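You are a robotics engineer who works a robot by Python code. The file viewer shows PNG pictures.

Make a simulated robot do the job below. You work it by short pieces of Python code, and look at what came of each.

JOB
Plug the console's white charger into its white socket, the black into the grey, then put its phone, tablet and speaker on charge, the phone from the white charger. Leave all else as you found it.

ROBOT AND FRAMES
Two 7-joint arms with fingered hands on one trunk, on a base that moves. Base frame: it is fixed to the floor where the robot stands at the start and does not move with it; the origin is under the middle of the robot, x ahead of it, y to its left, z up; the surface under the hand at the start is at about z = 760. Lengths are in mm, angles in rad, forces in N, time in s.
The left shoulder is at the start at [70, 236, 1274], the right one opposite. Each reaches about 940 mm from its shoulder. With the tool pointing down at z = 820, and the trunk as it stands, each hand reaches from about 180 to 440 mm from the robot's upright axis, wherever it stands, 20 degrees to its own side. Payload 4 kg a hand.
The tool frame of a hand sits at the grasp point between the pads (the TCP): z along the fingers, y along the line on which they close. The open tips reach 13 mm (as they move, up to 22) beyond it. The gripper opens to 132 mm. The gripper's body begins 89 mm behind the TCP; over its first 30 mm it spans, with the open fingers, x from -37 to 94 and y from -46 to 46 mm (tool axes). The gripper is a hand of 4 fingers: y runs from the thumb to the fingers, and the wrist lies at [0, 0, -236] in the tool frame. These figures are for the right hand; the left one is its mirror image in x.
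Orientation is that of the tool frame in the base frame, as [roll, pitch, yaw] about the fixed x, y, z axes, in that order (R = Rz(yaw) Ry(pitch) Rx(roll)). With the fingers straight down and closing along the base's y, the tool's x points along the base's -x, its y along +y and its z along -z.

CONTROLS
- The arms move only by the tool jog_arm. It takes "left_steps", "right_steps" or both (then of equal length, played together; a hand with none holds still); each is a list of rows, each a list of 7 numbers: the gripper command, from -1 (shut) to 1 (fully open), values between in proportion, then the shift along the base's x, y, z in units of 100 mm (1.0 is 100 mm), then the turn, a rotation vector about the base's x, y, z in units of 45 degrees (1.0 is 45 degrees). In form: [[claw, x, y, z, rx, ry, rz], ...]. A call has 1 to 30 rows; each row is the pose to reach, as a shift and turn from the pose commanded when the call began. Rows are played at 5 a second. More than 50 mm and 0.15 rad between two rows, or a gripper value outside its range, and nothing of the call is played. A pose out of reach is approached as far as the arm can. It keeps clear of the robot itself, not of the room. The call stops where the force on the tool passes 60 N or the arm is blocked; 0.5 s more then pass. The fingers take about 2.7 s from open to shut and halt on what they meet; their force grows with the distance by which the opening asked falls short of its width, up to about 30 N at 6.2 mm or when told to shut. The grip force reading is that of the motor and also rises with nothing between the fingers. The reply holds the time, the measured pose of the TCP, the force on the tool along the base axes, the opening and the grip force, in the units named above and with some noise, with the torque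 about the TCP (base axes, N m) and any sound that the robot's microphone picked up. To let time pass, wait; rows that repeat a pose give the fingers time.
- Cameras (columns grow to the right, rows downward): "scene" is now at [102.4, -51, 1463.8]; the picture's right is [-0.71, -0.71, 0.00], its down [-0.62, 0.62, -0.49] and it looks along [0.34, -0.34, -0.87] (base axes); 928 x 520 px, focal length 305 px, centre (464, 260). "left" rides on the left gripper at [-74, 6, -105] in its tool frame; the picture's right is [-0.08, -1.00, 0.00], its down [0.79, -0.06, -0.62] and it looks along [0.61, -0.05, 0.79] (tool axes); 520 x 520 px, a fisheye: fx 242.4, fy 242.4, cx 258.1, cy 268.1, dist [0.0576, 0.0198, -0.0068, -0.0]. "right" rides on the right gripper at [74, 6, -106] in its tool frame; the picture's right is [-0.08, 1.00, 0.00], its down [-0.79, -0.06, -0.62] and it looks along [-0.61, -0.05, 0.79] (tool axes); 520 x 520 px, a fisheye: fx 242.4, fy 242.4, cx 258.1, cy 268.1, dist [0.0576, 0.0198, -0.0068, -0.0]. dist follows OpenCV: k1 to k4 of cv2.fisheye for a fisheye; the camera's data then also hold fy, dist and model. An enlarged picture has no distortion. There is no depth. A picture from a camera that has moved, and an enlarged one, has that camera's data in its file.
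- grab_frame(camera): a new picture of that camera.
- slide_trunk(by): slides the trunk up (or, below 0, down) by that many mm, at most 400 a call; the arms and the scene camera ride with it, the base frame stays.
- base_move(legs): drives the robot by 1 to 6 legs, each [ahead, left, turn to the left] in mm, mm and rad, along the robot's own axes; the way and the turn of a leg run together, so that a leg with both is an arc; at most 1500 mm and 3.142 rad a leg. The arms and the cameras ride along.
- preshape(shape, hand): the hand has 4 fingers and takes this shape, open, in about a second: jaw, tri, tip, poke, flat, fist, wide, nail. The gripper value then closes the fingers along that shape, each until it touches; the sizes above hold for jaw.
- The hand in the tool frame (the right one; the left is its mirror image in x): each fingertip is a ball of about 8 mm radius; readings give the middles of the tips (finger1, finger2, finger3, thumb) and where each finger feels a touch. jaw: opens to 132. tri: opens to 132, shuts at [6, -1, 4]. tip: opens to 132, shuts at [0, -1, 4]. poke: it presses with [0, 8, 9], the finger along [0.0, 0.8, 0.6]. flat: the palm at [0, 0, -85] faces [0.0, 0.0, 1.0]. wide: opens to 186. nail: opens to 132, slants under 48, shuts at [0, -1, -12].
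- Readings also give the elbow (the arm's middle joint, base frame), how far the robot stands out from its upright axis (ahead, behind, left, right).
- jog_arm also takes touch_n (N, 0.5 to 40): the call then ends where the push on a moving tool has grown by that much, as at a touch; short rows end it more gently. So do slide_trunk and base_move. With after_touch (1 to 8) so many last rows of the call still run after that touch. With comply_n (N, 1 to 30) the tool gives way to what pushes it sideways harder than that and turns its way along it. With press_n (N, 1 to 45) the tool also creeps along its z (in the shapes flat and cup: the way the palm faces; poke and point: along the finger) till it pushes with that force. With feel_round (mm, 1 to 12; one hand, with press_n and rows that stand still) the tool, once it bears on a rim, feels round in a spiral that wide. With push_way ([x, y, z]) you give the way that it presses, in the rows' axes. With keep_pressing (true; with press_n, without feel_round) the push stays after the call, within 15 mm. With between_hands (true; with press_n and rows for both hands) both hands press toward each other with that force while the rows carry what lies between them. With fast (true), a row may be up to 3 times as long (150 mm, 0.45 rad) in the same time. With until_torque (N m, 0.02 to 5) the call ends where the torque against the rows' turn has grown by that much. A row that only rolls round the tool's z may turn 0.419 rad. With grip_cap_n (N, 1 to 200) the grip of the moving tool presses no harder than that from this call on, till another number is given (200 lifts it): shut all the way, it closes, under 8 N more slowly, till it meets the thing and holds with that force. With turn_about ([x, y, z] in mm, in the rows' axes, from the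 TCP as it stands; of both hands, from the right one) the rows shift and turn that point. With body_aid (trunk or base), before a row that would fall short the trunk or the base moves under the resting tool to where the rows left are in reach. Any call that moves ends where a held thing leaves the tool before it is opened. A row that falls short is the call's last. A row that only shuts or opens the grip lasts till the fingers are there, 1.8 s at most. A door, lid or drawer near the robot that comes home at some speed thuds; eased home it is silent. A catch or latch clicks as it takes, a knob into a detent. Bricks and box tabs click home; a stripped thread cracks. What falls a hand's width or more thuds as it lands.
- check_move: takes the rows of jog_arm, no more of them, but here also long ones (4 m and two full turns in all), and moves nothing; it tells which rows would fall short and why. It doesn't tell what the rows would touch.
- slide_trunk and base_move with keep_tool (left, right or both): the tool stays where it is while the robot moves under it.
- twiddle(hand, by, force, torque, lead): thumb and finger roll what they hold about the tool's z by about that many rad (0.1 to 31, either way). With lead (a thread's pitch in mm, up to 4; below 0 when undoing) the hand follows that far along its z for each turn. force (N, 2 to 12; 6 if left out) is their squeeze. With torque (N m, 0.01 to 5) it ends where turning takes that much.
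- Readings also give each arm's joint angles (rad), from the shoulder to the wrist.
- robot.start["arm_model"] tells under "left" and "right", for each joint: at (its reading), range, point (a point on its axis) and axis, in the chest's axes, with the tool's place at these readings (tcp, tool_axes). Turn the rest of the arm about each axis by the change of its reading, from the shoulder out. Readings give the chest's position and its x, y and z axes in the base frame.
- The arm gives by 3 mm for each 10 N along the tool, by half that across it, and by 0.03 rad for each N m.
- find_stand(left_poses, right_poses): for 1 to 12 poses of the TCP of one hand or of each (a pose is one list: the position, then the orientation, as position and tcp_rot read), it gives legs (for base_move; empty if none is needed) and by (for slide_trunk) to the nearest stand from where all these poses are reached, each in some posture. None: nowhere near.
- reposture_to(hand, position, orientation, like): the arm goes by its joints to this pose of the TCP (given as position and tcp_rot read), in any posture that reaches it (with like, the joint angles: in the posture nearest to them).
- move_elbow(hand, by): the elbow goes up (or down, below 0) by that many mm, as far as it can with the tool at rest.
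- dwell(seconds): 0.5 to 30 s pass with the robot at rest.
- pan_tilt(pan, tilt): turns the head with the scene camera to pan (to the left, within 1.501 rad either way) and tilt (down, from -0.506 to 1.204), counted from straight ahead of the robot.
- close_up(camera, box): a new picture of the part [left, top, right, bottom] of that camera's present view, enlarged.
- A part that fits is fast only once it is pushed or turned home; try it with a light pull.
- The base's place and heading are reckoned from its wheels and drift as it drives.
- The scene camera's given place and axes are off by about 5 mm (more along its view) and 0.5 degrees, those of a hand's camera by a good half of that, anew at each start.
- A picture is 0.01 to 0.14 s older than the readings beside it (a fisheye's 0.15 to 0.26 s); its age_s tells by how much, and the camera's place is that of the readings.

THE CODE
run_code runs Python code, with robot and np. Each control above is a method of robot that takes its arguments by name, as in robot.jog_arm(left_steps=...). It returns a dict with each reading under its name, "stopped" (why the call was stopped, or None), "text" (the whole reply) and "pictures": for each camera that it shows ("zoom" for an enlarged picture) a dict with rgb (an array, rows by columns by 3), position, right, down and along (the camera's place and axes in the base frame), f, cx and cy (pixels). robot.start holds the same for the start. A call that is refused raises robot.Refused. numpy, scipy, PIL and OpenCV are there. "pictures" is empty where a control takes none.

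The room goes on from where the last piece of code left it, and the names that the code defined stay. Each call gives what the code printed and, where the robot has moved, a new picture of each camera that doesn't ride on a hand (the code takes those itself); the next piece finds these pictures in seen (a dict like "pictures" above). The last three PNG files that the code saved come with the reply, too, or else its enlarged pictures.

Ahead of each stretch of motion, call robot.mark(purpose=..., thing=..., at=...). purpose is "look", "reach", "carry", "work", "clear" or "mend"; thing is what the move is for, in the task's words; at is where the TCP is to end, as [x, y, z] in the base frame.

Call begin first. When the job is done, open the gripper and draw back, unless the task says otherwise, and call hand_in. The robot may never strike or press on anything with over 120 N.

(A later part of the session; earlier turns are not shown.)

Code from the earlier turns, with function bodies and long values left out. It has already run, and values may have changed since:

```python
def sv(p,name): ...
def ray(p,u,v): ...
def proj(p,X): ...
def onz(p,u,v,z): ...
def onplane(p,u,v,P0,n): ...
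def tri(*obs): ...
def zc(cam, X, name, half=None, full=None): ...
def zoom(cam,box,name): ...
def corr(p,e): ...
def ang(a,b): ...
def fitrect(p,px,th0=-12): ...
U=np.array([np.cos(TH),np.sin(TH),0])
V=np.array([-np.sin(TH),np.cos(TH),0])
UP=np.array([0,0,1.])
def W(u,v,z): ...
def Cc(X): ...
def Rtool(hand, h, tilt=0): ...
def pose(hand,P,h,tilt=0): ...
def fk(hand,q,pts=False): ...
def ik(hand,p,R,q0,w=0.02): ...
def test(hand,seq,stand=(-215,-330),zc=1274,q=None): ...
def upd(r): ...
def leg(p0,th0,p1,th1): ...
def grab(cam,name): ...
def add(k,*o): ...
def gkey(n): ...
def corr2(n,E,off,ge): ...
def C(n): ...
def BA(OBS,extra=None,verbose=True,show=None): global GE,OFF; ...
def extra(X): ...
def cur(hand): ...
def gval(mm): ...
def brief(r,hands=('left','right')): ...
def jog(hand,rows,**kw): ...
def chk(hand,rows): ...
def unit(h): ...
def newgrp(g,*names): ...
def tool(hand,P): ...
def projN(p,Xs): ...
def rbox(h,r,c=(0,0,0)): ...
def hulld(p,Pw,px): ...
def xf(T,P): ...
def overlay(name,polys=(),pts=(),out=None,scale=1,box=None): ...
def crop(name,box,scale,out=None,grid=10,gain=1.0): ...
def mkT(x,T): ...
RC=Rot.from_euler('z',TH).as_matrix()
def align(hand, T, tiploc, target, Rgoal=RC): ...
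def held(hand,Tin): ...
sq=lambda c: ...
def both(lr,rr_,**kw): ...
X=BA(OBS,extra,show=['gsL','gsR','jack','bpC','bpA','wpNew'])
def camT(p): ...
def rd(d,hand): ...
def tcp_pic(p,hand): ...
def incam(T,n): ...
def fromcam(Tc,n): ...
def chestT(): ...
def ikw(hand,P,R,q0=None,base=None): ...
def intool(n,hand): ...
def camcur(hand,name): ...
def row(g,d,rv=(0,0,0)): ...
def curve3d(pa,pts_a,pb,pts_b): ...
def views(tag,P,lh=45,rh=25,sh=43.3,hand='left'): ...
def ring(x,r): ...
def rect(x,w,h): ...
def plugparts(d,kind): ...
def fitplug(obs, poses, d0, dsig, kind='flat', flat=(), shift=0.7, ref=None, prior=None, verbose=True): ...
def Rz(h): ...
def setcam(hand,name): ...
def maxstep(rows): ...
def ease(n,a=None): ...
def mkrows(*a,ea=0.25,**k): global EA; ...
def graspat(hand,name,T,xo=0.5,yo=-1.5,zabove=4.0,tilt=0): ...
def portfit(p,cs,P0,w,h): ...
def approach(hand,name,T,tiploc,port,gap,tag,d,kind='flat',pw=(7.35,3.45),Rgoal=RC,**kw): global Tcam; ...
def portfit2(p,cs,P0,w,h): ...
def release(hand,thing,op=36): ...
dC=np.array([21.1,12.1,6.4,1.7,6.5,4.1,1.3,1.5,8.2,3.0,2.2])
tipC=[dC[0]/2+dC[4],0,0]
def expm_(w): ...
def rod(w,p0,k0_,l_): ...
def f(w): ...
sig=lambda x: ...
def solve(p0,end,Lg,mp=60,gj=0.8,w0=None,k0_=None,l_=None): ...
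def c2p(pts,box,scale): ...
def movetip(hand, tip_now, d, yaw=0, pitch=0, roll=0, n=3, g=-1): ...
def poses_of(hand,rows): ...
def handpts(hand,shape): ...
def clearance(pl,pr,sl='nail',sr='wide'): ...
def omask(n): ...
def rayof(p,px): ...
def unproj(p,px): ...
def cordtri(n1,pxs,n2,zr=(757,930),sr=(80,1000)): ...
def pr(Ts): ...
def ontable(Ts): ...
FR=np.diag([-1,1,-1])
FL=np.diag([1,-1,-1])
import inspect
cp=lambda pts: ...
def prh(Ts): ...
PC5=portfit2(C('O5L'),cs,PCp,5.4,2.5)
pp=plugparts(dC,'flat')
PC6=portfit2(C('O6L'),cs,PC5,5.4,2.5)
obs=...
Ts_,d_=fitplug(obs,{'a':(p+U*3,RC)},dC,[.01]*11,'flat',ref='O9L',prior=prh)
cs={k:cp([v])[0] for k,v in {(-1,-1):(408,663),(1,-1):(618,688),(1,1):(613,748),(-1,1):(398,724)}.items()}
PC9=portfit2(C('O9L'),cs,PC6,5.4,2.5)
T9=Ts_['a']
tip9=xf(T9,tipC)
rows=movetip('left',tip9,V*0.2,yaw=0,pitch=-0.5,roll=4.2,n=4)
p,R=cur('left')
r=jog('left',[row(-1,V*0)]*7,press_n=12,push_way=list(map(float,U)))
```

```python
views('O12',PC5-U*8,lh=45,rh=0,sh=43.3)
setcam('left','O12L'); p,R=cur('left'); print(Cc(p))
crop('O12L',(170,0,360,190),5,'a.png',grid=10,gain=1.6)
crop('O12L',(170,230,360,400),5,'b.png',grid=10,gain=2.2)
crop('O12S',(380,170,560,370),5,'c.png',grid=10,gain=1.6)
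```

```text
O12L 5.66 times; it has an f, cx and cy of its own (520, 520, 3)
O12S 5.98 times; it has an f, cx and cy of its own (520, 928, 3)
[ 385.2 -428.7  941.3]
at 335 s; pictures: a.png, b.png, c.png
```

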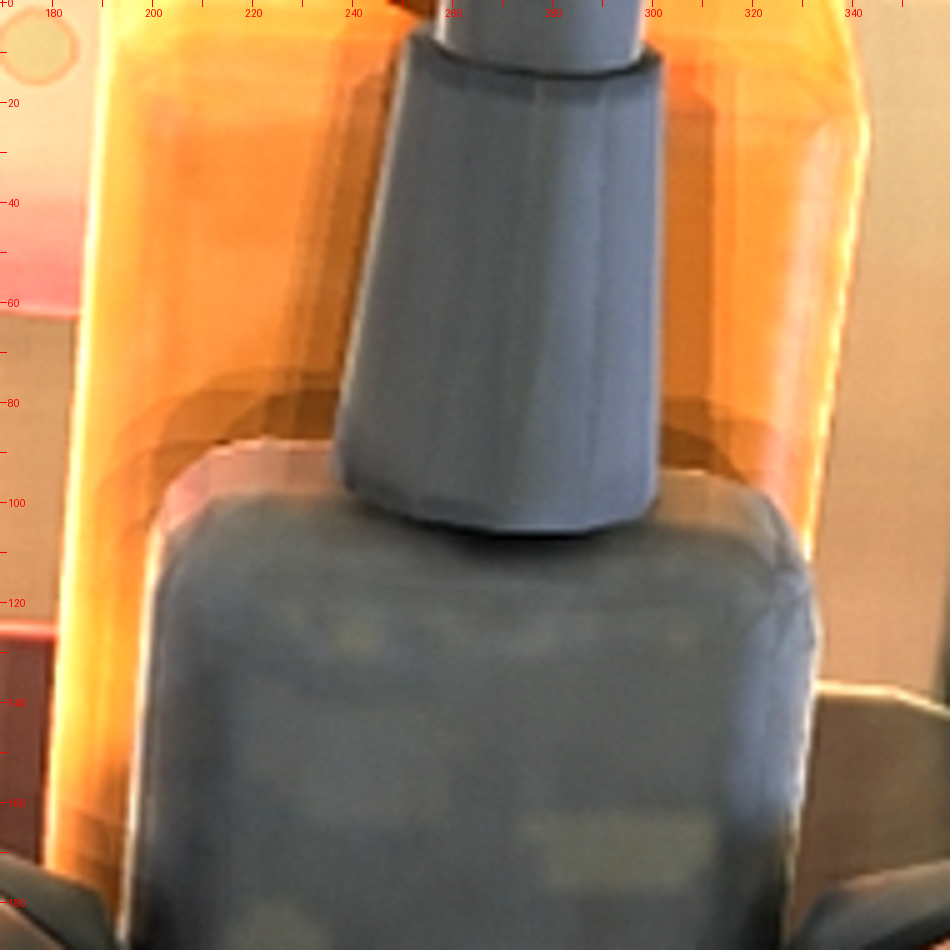

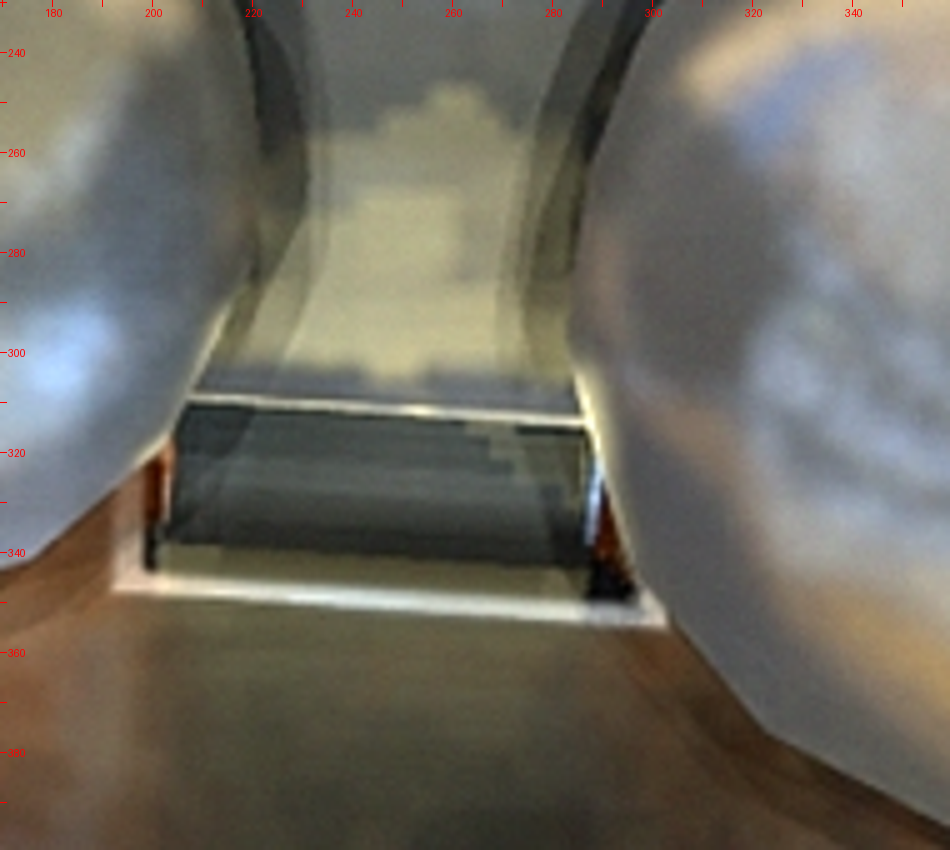

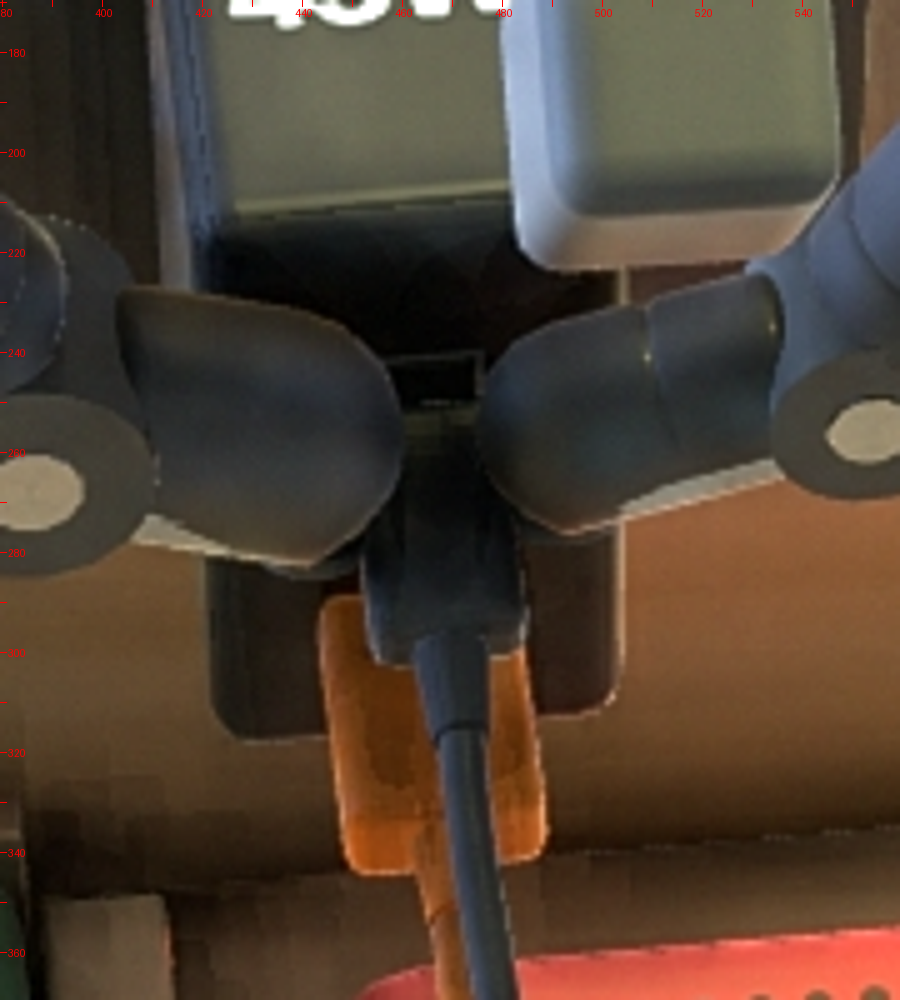

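```python
ca=lambda pts:c2p(pts,(170,0),5); cb=lambda pts:c2p(pts,(170,230),5)
obs={'O12L':('a',{'B':ca([(325,441),(260,438),(195,458),(158,505),(148,600),(125,900),(680,468),(745,485),(800,540),(818,630),(795,880)])+cb([(200,402),(390,413),(575,424)]),
 'M':cb([(172,450),(166,520),(601,490),(596,535)]),
 'S':ca([(408,45),(372,250),(336,460),(662,65),(662,280),(659,485),(510,535)])})}
cs={k:cb([v])[0] for k,v in {(1,1):(671,630),(-1,1):(111,591)}.items()}
PC12=portfit2(C('O12L'),cs,PC9,5.4,2.5)
def pr12(Ts):
    T=Ts['a']; t=(PC12-T[0])@U/(T[1][:,0]@U); x=T[0]+T[1][:,0]*t-PC12
    return [x@V/0.4,(x@UP)/0.4]
Ts_,d_=fitplug(obs,{'a':(p+U*0,RC)},dC,[.01]*11,'flat',ref='O12L',prior=pr12)
Ts2,d_=fitplug(obs,{'a':(p+U*0,RC)},dC,[.01]*11,'flat',ref='O12L')
overlay('O12L',[xf(Ts_['a'],pp[k]) for k in pp],[PC12],out='a.png',scale=2)
```

```text
port [ 399.1 -426.3  941.5] [-0.4  0.2  0.4 -0.2 -1.  -0.1  0.2]
dims [21.1 12.1  6.4  1.7  6.5  4.1  1.3  1.5  8.2  3.   2.2]
shifts {('left', 'gO12'): [-0.0, -0.0, -0.0]}
{'O12LB': [0.5, 0.2, 0.1, 0.5, 0.1, 0.1, -0.0, -1.1, -0.9, -0.7, 0.7, -0.1, -0.1, -0.1], 'O12LM': [0.1, 0.1, 0.3, 0.3], 'O12LS': [0.4, -0.1, -0.8, 0.2, 0.5, 0.1, 0.1]}
a [ 385.2 -426.6  939.1] rpy [-1.5 -9.5  0.4] tip [ 402.1 -426.5  941.9] sd [0.2 0.  0.3] [1.4 0.8 0.2]
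dims [21.1 12.1  6.4  1.7  6.5  4.1  1.3  1.5  8.2  3.   2.2]
shifts {('left', 'gO12'): [0.0, -0.0, 0.0]}
{'O12LB': [0.5, 0.2, 0.1, 0.5, 0.1, 0.1, -0.0, -1.1, -0.8, -0.6, 0.7, -0.1, -0.1, -0.0], 'O12LM': [0.0, 0.1, 0.3, 0.3], 'O12LS': [0.5, -0.1, -0.8, 0.2, 0.5, 0.1, 0.1]}
a [ 385.3 -426.6  939.1] rpy [-1.5 -9.6  0.4] tip [ 402.1 -426.5  941.9] sd [0.2 0.  0.4] [1.4 0.8 0.2]
at 335 s; pictures: a.png
```

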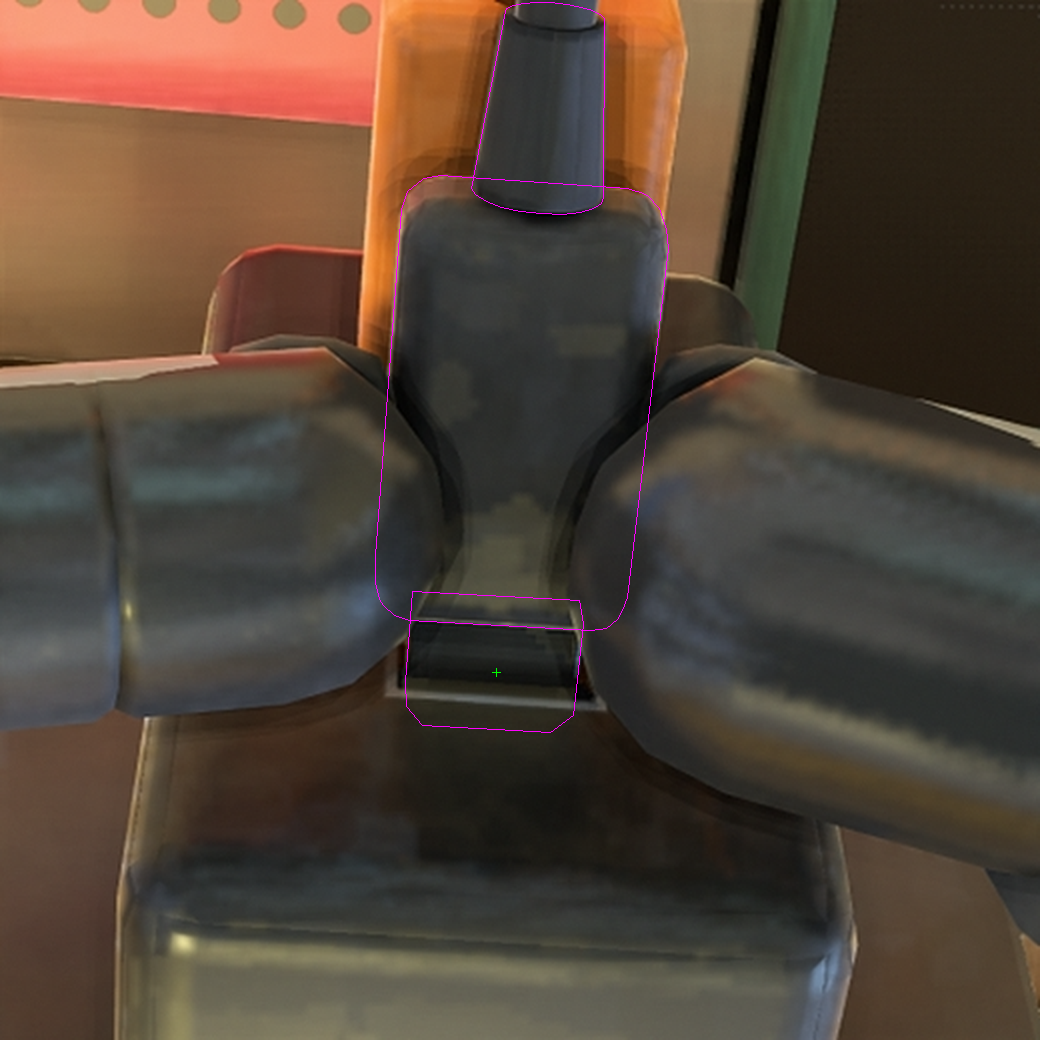

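```python
print('A port',Cc(X['bpA']),'C port',Cc(X['bpC']))
T12=Ts_['a']
for z in (947,949.5,952):
    print(z,[Cc(onz(C('O12L'),*cp([q])[0],z)) for q in [(268,522),(780,575)]])
c=C('O12L')['position']; print(Cc(c))
p,R=cur('left')
for t in [[-0.2,9.1,-10],[-0.2,-13.5,-11.9]]: print(Cc(p+R@t))
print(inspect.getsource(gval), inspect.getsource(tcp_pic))
print(FL,FR)
```

```text
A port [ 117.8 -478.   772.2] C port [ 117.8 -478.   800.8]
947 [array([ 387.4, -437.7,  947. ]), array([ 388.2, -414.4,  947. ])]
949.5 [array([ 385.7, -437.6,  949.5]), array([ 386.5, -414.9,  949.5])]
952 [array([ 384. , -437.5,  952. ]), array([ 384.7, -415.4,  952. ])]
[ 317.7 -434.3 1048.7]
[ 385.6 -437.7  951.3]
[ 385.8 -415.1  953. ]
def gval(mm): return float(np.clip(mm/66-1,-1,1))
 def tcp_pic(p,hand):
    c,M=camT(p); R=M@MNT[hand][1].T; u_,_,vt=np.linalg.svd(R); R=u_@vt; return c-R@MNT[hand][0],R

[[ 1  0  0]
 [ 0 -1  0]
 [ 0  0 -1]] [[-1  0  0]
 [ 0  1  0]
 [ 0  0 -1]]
at 335 s; pictures: none, as the robot has not moved
```

```python
p,R=cur('left')
dd=-U*4.5-UP*11.6+V*0.3
robot.mark(purpose='mend',thing="tablet's cable plug, tilted in the charger's port",at=list(map(float,p+dd)))
g=gval(18)
jog('left',[row(-1,-U*1.2),row(gval(10),-U*1.5),row(g,-U*1.5),row(g,-U*2.5-UP*2),row(g,dd*0.7),row(g,dd),row(g,dd),row(g,dd)],grip_cap_n=22,touch_n=6)
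views('O13',PC5-U*14,lh=55,rh=0,sh=43.3)
crop('O13L',(0,0,520,520),2,'a.png',grid=20,gain=1.4); crop('O13S',(380,170,560,370),5,'c.png',grid=10,gain=1.6)
```

```text
t 338.0 stopped: None
left pos [ 624.5 -600.4  929.9] uvz [ 383.9 -428.5  929.9] rot [3.131, 0.058, -0.207] F(uvz) [ 0.5 -0.1 -1.2] T [0.04, -0.02, 0.02] open 18.2 gf 0.2 
  q [1.758, -0.031, -2.082, 1.084, -1.197, 0.457, 1.243] tips [[-23.6, 100.7, -11.1], [-0.4, 17.1, -11.3], [23.0, 103.2, -12.6], [-1.0, -19.0, -12.5]]
  base [51.0, -415.1, -0.31] chest [54.8, -417.9, 1275.9]
   left_mean force : [-0.08, 0.0, -0.02]
   right_mean force : [-0.11, -0.23, 0.24]
   left joints allow a turn about the tool's z of : [4.538, -1.92]
O13L 4.57 times; it has an f, cx and cy of its own (520, 520, 3)
O13S 5.98 times; it has an f, cx and cy of its own (520, 928, 3)
at 338 s; pictures: scene, O13S.png, a.png, c.png
```

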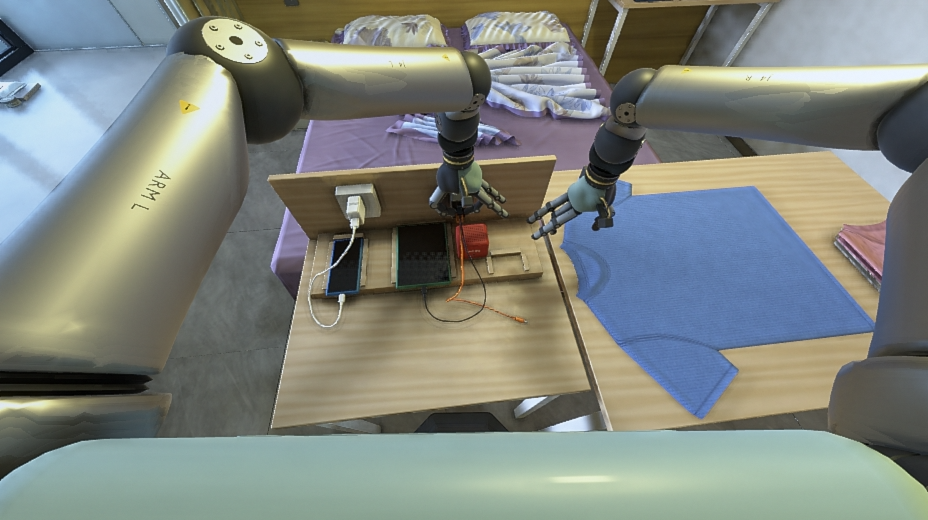

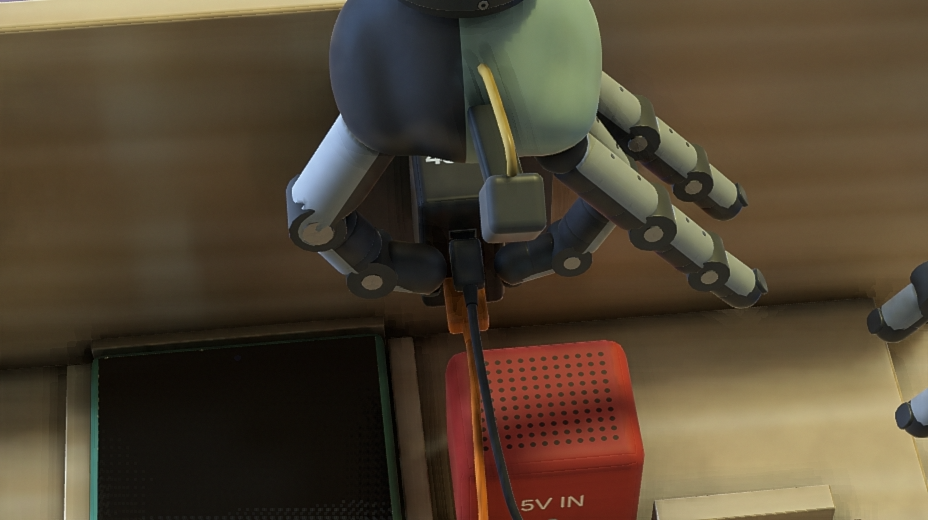

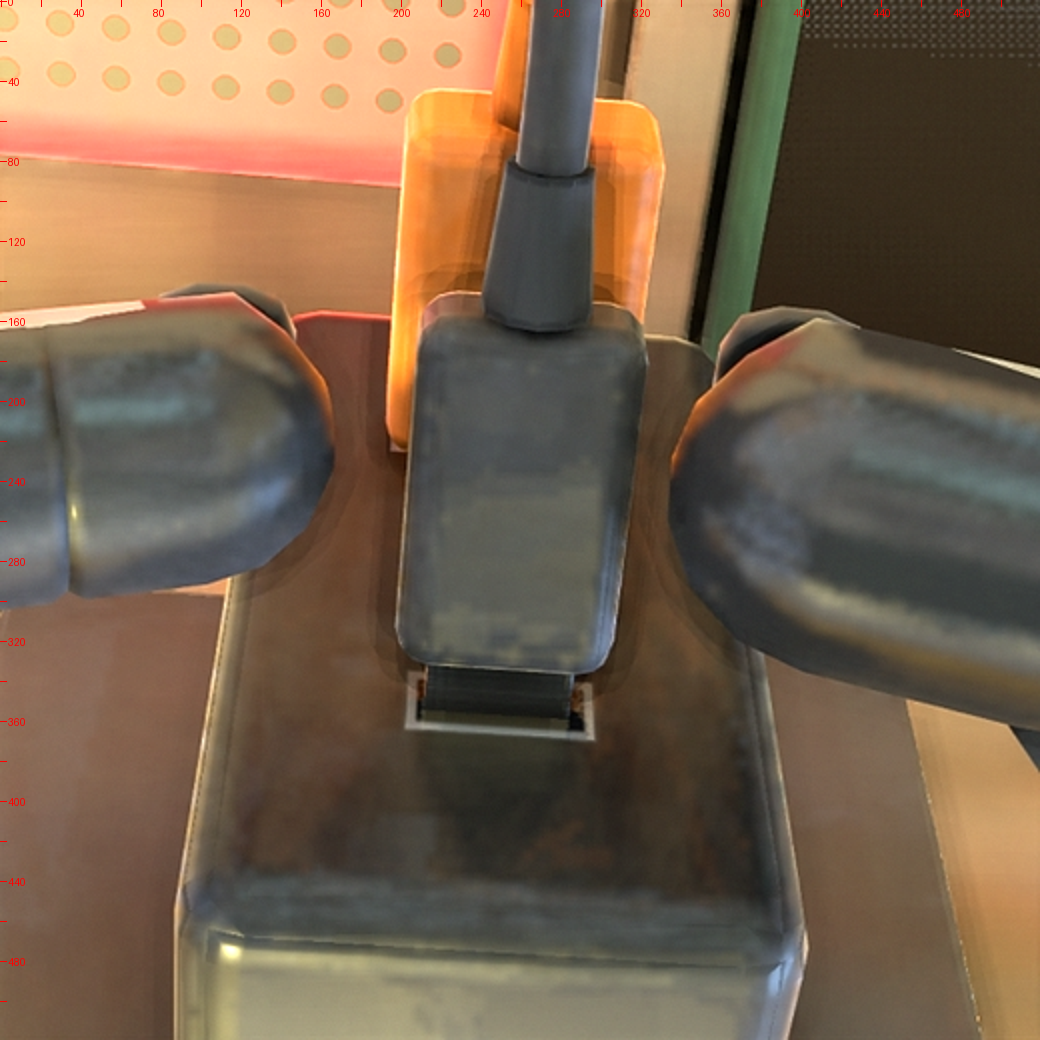

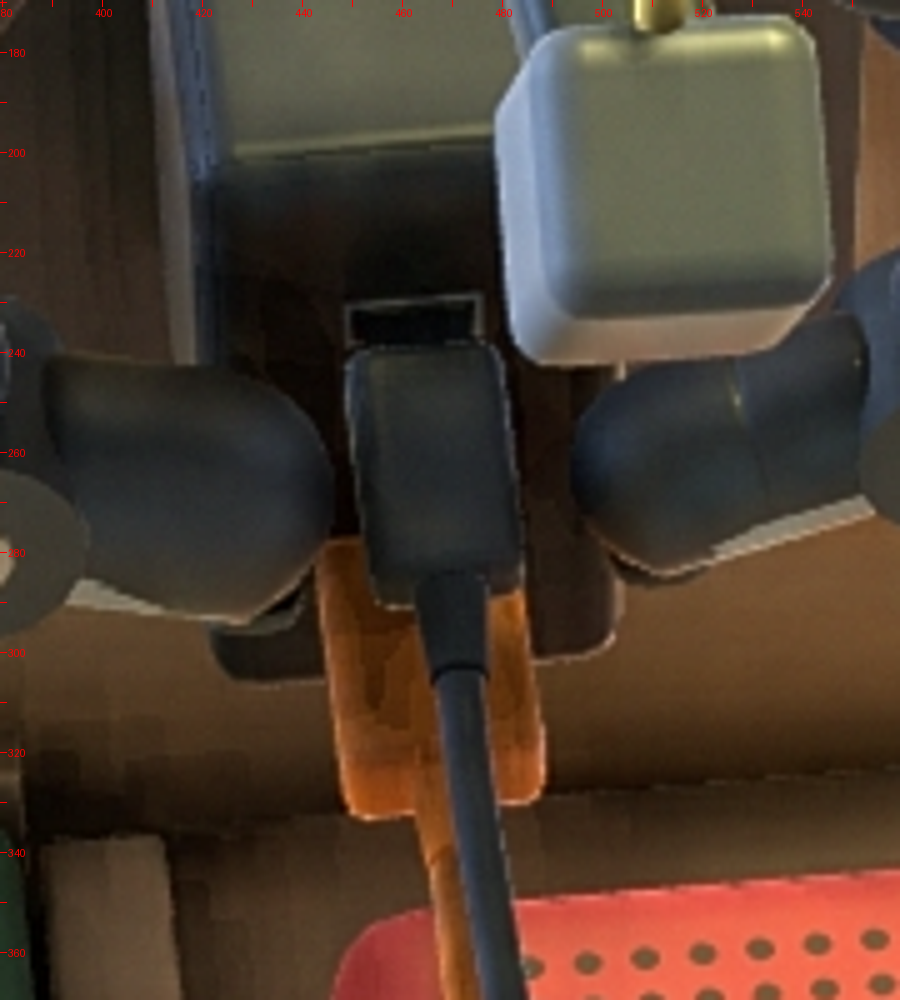

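```python
setcam('left','O13L'); p,R=cur('left'); print(Cc(p))
obs={'O13L':('a',{'B':cp([(478,293),(448,293),(426,308),(418,345),(407,490),(397,625),(410,655),(432,665),(505,668),(578,673),(604,664),(615,638),(633,500),(648,360),(640,322),(615,304)]),
 'M':cp([(425,675),(422,705),(574,685),(571,712)]),
 'S':cp([(509,167),(482,300),(595,170),(594,305),(535,332)])})}
cs={k:cp([v])[0] for k,v in {(-1,-1):(409,673),(1,-1):(592,683),(1,1):(595,740),(-1,1):(405,728)}.items()}
PC13=portfit2(C('O13L'),cs,PC12,5.4,2.5)
Ts_,d_=fitplug(obs,{'a':(p+UP*10,RC)},dC,[.01]*11,'flat',ref='O13L')
T13=Ts_['a']
for t in [[-0.4,17.1,-11.3],[-1,-19,-12.5]]: print(Cc(p+R@t), Cc(onz(C('O13L'),*proj(C('O13L'),p+R@t),939)),proj(C('O13L'),p+R@t)*2)
for z in (937,939,941): print(z,[Cc(onz(C('O13L'),*cp([q])[0],z)) for q in [(188,440),(838,492)]])
```

```text
[ 381.3 -427.2  929.6]
port [ 398.3 -425.6  940. ] [-0.1 -1.2  0.   0.4 -0.2  0.8  0.2  0.  -0.3  0.3 -0.6]
dims [21.1 12.1  6.4  1.7  6.5  4.1  1.3  1.5  8.2  3.   2.2]
shifts {('left', 'gO13'): [0.0, 0.0, -0.0]}
{'O13LB': [0.3, 0.1, -0.2, 0.3, 0.0, 0.7, -0.8, -0.3, -0.5, 0.3, 0.2, 0.7, 0.8, -0.7, -0.7, -0.8], 'O13LM': [0.6, 0.8, 0.6, 0.7], 'O13LS': [-0.2, 0.1, 0.0, 0.2, -0.0]}
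a [ 384.2 -425.8  937.8] rpy [-2.7 -8.4  0.1] tip [ 401.1 -425.8  940.3] sd [0.3 0.  0.5] [1.5 0.9 0.2]
[ 381.5 -444.2  941. ] [ 383.  -444.4  939. ] [176.7 453.8]
[ 381.  -408.1  941.9] [ 383.1 -407.3  939. ] [857.3 507.7]
937 [array([ 383.4, -444.1,  937. ]), array([ 383.5, -408.1,  937. ])]
939 [array([ 382. , -443.9,  939. ]), array([ 382.1, -408.6,  939. ])]
941 [array([ 380.6, -443.7,  941. ]), array([ 380.7, -409.1,  941. ])]
at 338 s; pictures: none, as the robot has not moved
```

```python
dd=V*0.6-UP*0.7
robot.mark(purpose='mend',thing="tablet's cable plug, tilted in the charger's port",at=list(map(float,p+dd)))
jog('left',[row(gval(15),dd),row(-1,dd),row(-1,dd),row(-1,dd)],grip_cap_n=12)
views('O14',PC5-U*14,lh=55,rh=0,sh=0)
crop('O14L',(0,0,520,520),2,'a.png',grid=20,gain=1.4)
```

```text
t 339.9 stopped: None
left pos [ 624.5 -598.7  929.7] uvz [ 383.6 -426.9  929.7] rot [3.131, 0.058, -0.207] F(uvz) [ 0.3 -0.  -1. ] T [0.01, 0.0, -0.02] open 7.7 gf 12.4 
  q [1.756, -0.03, -2.084, 1.082, -1.196, 0.456, 1.239] tips [[-23.2, 85.7, -0.1], [0.3, 10.3, -11.6], [23.2, 87.8, 0.9], [-0.2, -13.4, -12.4]]
  base [51.1, -415.1, -0.31] chest [54.8, -417.8, 1275.9]
   left_mean force : [-0.55, -0.45, 0.13]
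   left_touch : [None, [0.1, 4.6, -11.4], None, [0.2, -6.5, -12.6]]
   right_mean force : [-0.01, 0.02, 0.0]
   left joints allow a turn about the tool's z of : [4.538, -1.92]
O14L 4.58 times; it has an f, cx and cy of its own (520, 520, 3)
at 340 s; pictures: scene, O14L.png, a.png
```

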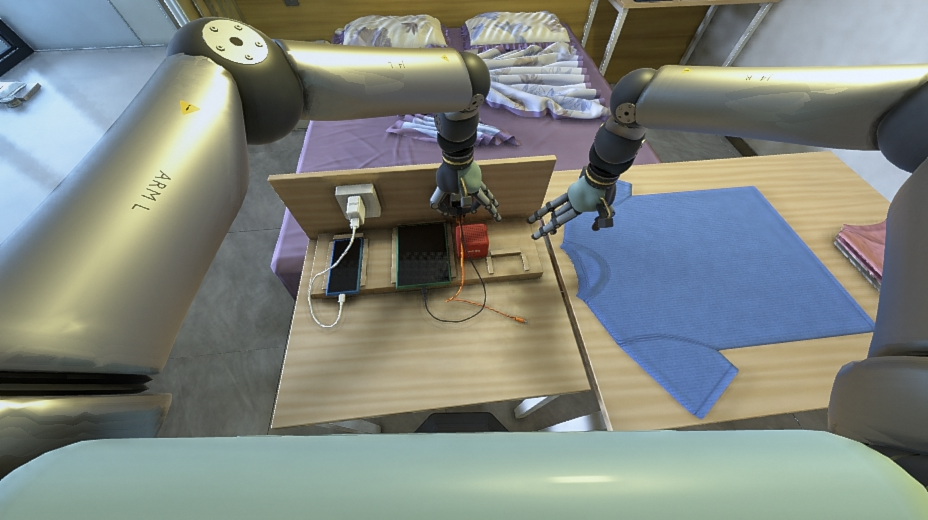

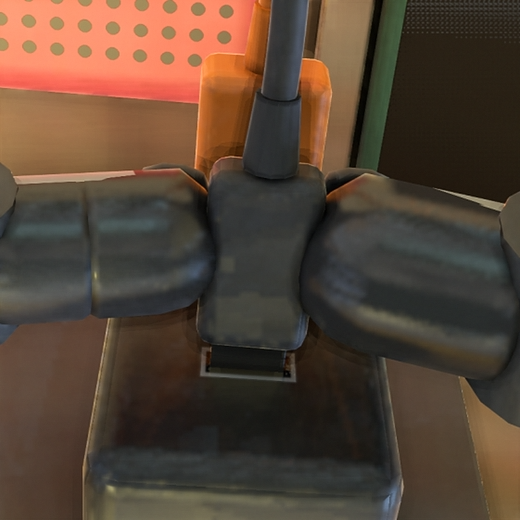

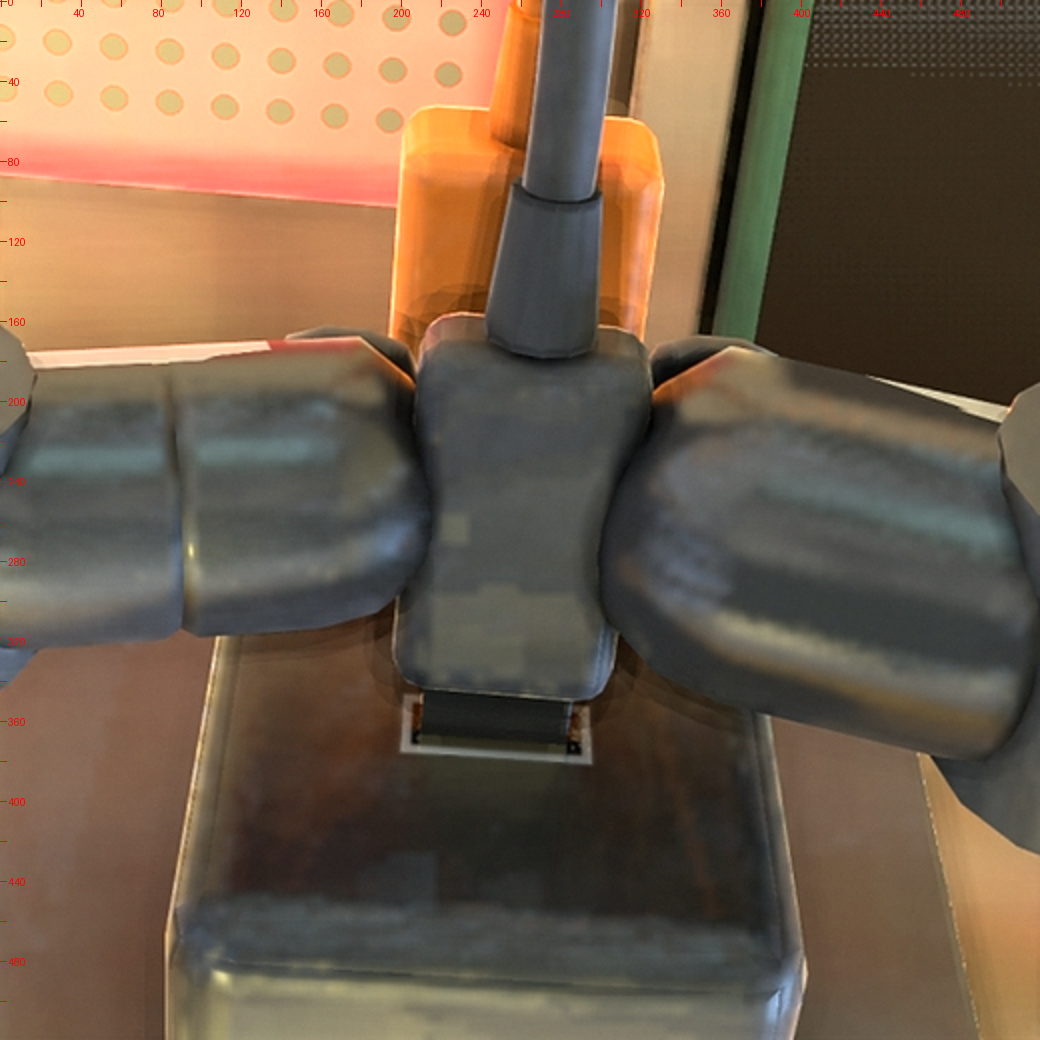

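```python
setcam('left','O14L'); p,R=cur('left')
robot.mark(purpose='work',thing="tablet's cable plug into the black charger",at=list(map(float,p+U*4+UP*2)))
rows=movetip('left',PC13,UP*1.1,pitch=4,roll=1,n=3)
jog('left',rows+[rows[-1]]*3,press_n=4,push_way=list(map(float,U)),grip_cap_n=18)
views('O15',PC5-U*14,lh=55,rh=0,sh=0)
crop('O15L',(0,0,520,520),2,'a.png',grid=20,gain=1.4)
```

```text
t 341.3 stopped: None
left pos [ 626.2 -597.9  929.7] uvz [ 385.1 -425.7  929.7] rot [-3.135, 0.122, -0.208] F(uvz) [-4.3  0.8 -0.8] T [-0.03, -0.05, 0.03] open 6.5 gf 18.0 
  q [1.744, -0.099, -2.136, 0.944, -1.239, 0.581, 1.159] tips [[-23.1, 78.8, 2.9], [-0.1, 10.8, -11.8], [23.4, 84.1, 2.3], [-0.2, -13.4, -12.4]]
  base [51.0, -415.1, -0.31] chest [54.1, -418.0, 1274.7]
   left_mean force : [-3.9, 1.76, -0.92]
   left_touch : [None, [-0.8, 4.5, -12.4], None, [-0.1, -7.4, -12.7]]
   right_mean force : [-0.09, -0.23, 0.14]
   left joints allow a turn about the tool's z of : [4.538, -1.92]
O15L 4.59 times; it has an f, cx and cy of its own (520, 520, 3)
at 341 s; pictures: scene, O15L.png, a.png
```

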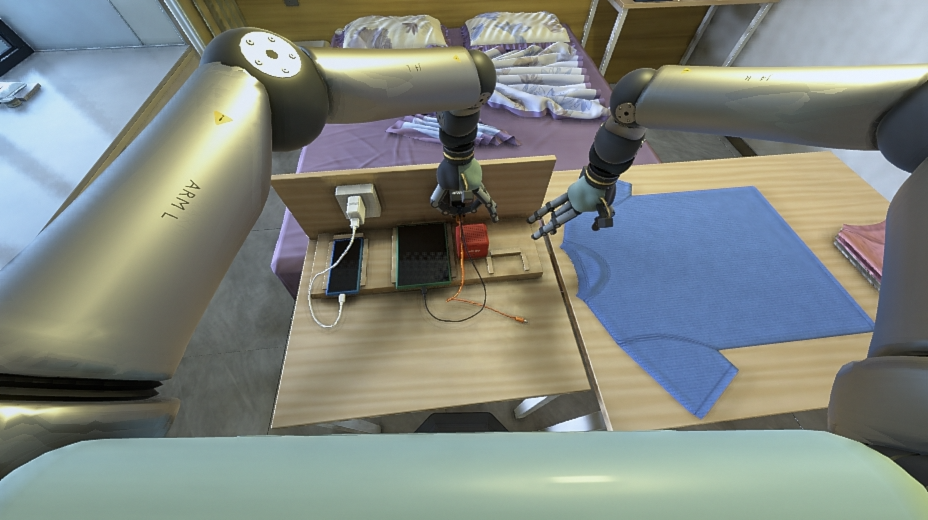

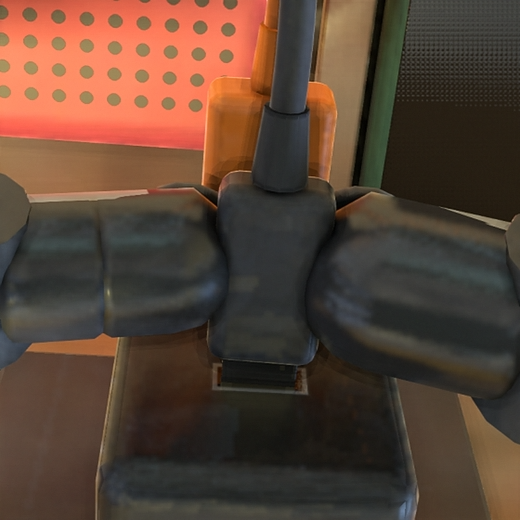

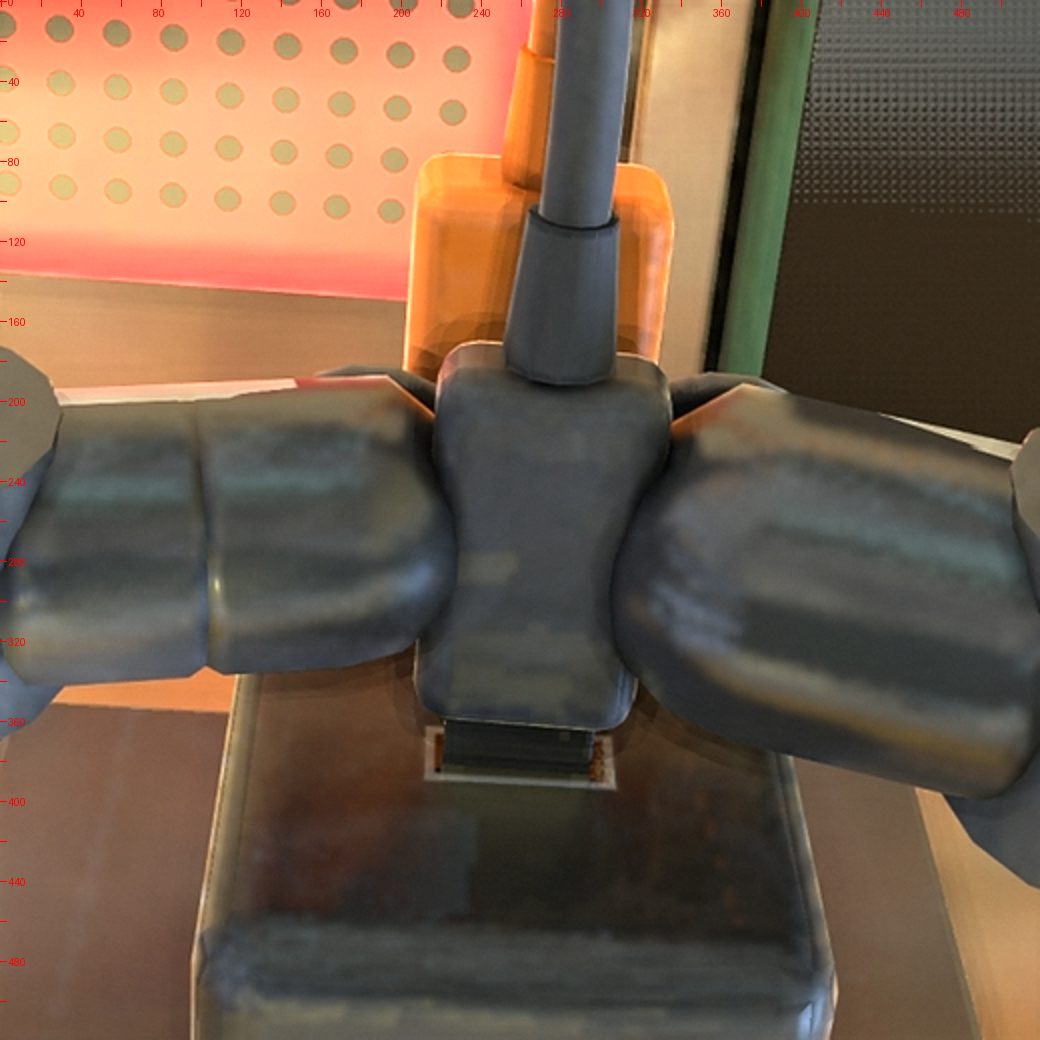

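```python
setcam('left','O15L'); p,R=cur('left'); print(Cc(p))
obs={'O15L':('a',{'B':cp([(498,342),(468,342),(446,356),(436,400),(415,680),(424,706),(445,718),(520,723),(598,730),(622,720),(635,690),(672,420),(662,375),(637,356)]),
 'M':cp([(444,728),(442,758),(594,740),(591,765)]),
 'S':cp([(529,212),(503,360),(620,220),(615,365),(556,385)])})}
cs={k:cp([v])[0] for k,v in {(-1,-1):(426,727),(1,-1):(612,735),(1,1):(616,790),(-1,1):(424,780)}.items()}
PC15=portfit2(C('O15L'),cs,PC13,5.4,2.5)
Ts_,d_=fitplug(obs,{'a':(p+UP*10,RC)},dC,[.01]*11,'flat',ref='O15L')
```

```text
[ 383.8 -425.4  931.6]
port [ 399.9 -424.7  941.4] [-0.  -0.7 -0.2  0.9  0.1  0.2  0.1 -0.4  0.7  0.2  0.6]
dims [21.1 12.1  6.4  1.7  6.5  4.1  1.3  1.5  8.2  3.   2.2]
shifts {('left', 'gO15'): [0.0, -0.0, -0.0]}
{'O15LB': [0.5, 0.1, -0.0, 0.9, 0.2, -0.6, -0.1, -0.2, 0.5, -0.6, 0.3, 0.4, -1.8, -1.0], 'O15LM': [0.6, 0.2, 0.8, 0.9], 'O15LS': [0.6, -0.6, 1.0, -0.4, -0.2]}
a [ 385.8 -424.8  940.6] rpy [ 0.6 -3.1 -0.4] tip [ 402.8 -424.9  941.5] sd [0.3 0.  0.5] [1.3 0.9 0.2]
at 341 s; pictures: none, as the robot has not moved
```

```python
p,R=cur('left')
robot.mark(purpose='work',thing="tablet's cable plug into the black charger",at=list(map(float,p+U*4+UP*1)))
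r=jog('left',[row(-1,UP*0.8),row(-1,UP*1.5)]+[row(-1,UP*1.6)]*7,press_n=14,push_way=list(map(float,U)),grip_cap_n=22)
print([l for l in r['text'].split('\n') if 'heard' in l or 'sound' in l])
views('O16',PC5-U*14,lh=55,rh=0,sh=0)
crop('O16L',(0,0,520,520),2,'a.png',grid=20,gain=1.4)
```

```text
t 343.3 stopped: None
left pos [ 628.9 -600.8  931.1] uvz [ 388.3 -428.   931.1] rot [-3.135, 0.122, -0.207] F(uvz) [-10.9   2.4  -2.4] T [-0.04, -0.14, 0.0] open 6.5 gf 22.0 
  q [1.74, -0.122, -2.159, 0.894, -1.243, 0.611, 1.134] tips [[-22.7, 78.3, 3.3], [-0.1, 10.8, -11.8], [23.1, 88.2, -0.5], [-0.2, -13.4, -12.4]]
  base [51.1, -415.1, -0.31] chest [51.8, -416.7, 1274.6]
   left_mean force : [-10.46, 4.46, -0.94]
   left_touch : [None, [-0.2, 5.6, -12.0], None, [-0.2, -6.8, -12.6]]
   right_mean force : [0.03, 0.07, -0.19]
   left joints allow a turn about the tool's z of : [4.538, -2.094]
   heard : snap
['heard: snap']
O16L 4.57 times; it has an f, cx and cy of its own (520, 520, 3)
at 343 s; pictures: scene, O16L.png, a.png
```

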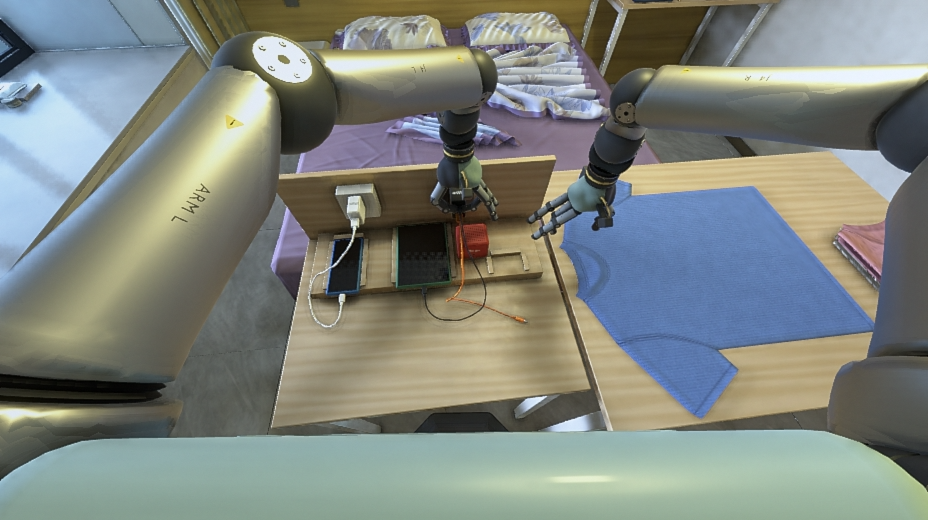

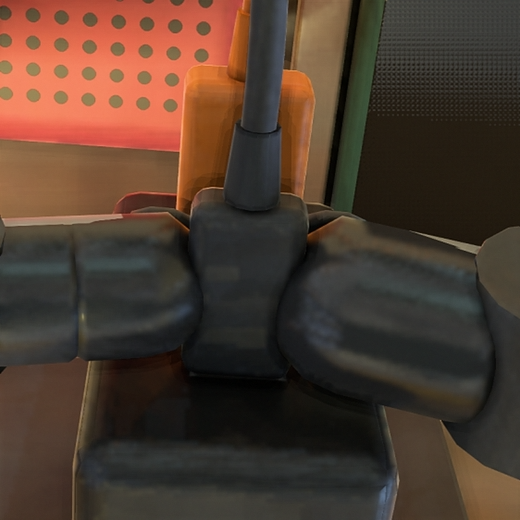

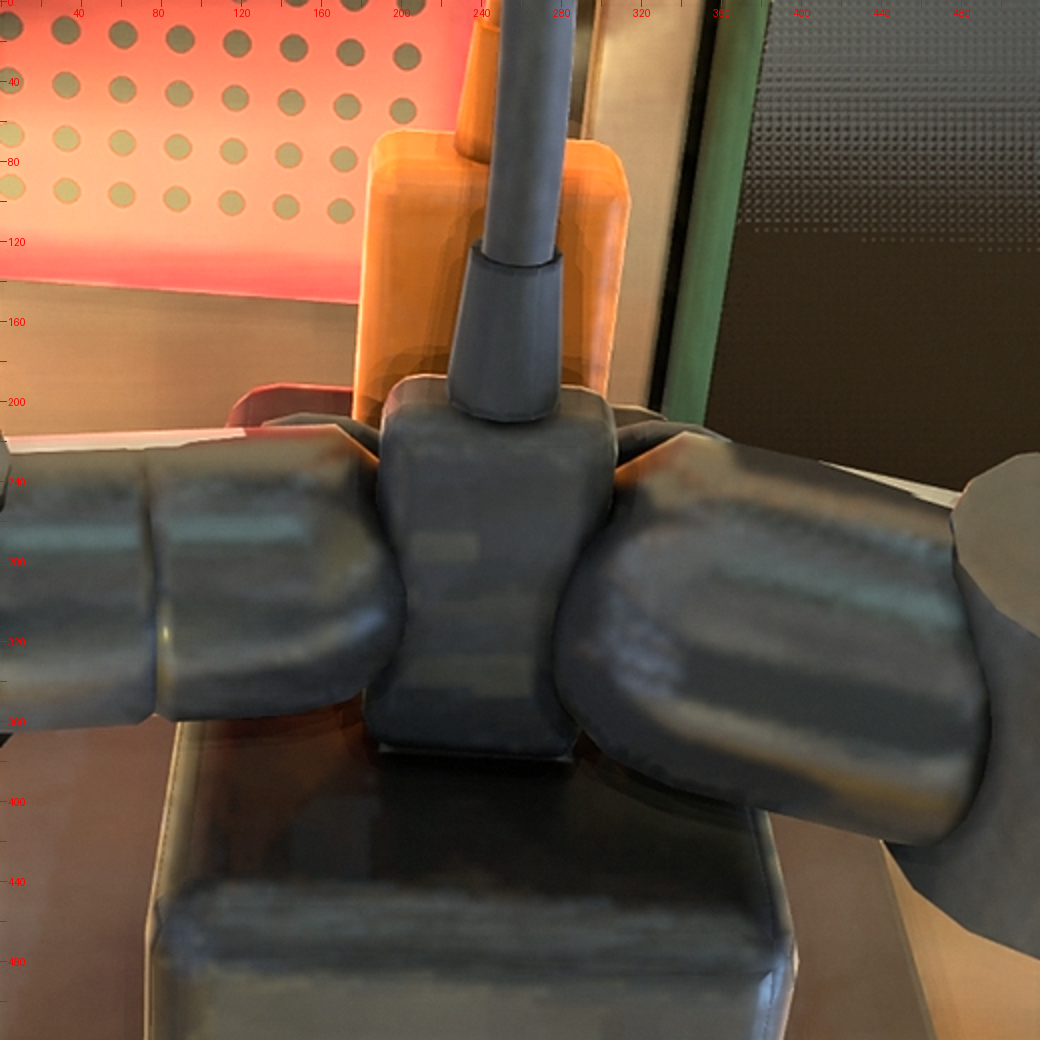

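```python
r=jog('left',[row(-1,V*0.5-UP*0.3)]*6,press_n=19,push_way=list(map(float,U)),grip_cap_n=24)
views('O17',PC5-U*14,lh=55,rh=0,sh=43.3)
crop('O17L',(100,260,400,480),3,'a.png',grid=20,gain=2.2)
zoom('scene',[400,200,560,345],'S17'); 
```

```text
t 344.8 stopped: None
left pos [ 632.  -599.8  931.7] uvz [ 391.1 -426.4  931.7] rot [-3.134, 0.122, -0.207] F(uvz) [-16.9   2.3  -0.7] T [-0.09, -0.26, 0.11] open 6.4 gf 24.4 
  q [1.735, -0.136, -2.171, 0.864, -1.244, 0.627, 1.121] tips [[-22.7, 78.3, 3.3], [-0.3, 10.0, -12.1], [22.8, 87.8, -0.5], [-0.2, -13.4, -12.4]]
  base [50.9, -415.0, -0.31] chest [50.5, -416.5, 1274.6]
   left_mean force : [-16.25, 5.42, -1.13]
   left_touch : [None, [0.1, 4.3, -12.2], None, [1.5, -9.0, -13.5]]
   right_mean force : [0.2, 0.28, -0.05]
   left joints allow a turn about the tool's z of : [4.538, -2.094]
O17L 4.57 times; it has an f, cx and cy of its own (520, 520, 3)
O17S 5.98 times; it has an f, cx and cy of its own (520, 928, 3)
S17 3.59 times; it has an f, cx and cy of its own (520, 928, 3)
at 345 s; pictures: scene, O17S.png, a.png, S17.png
```

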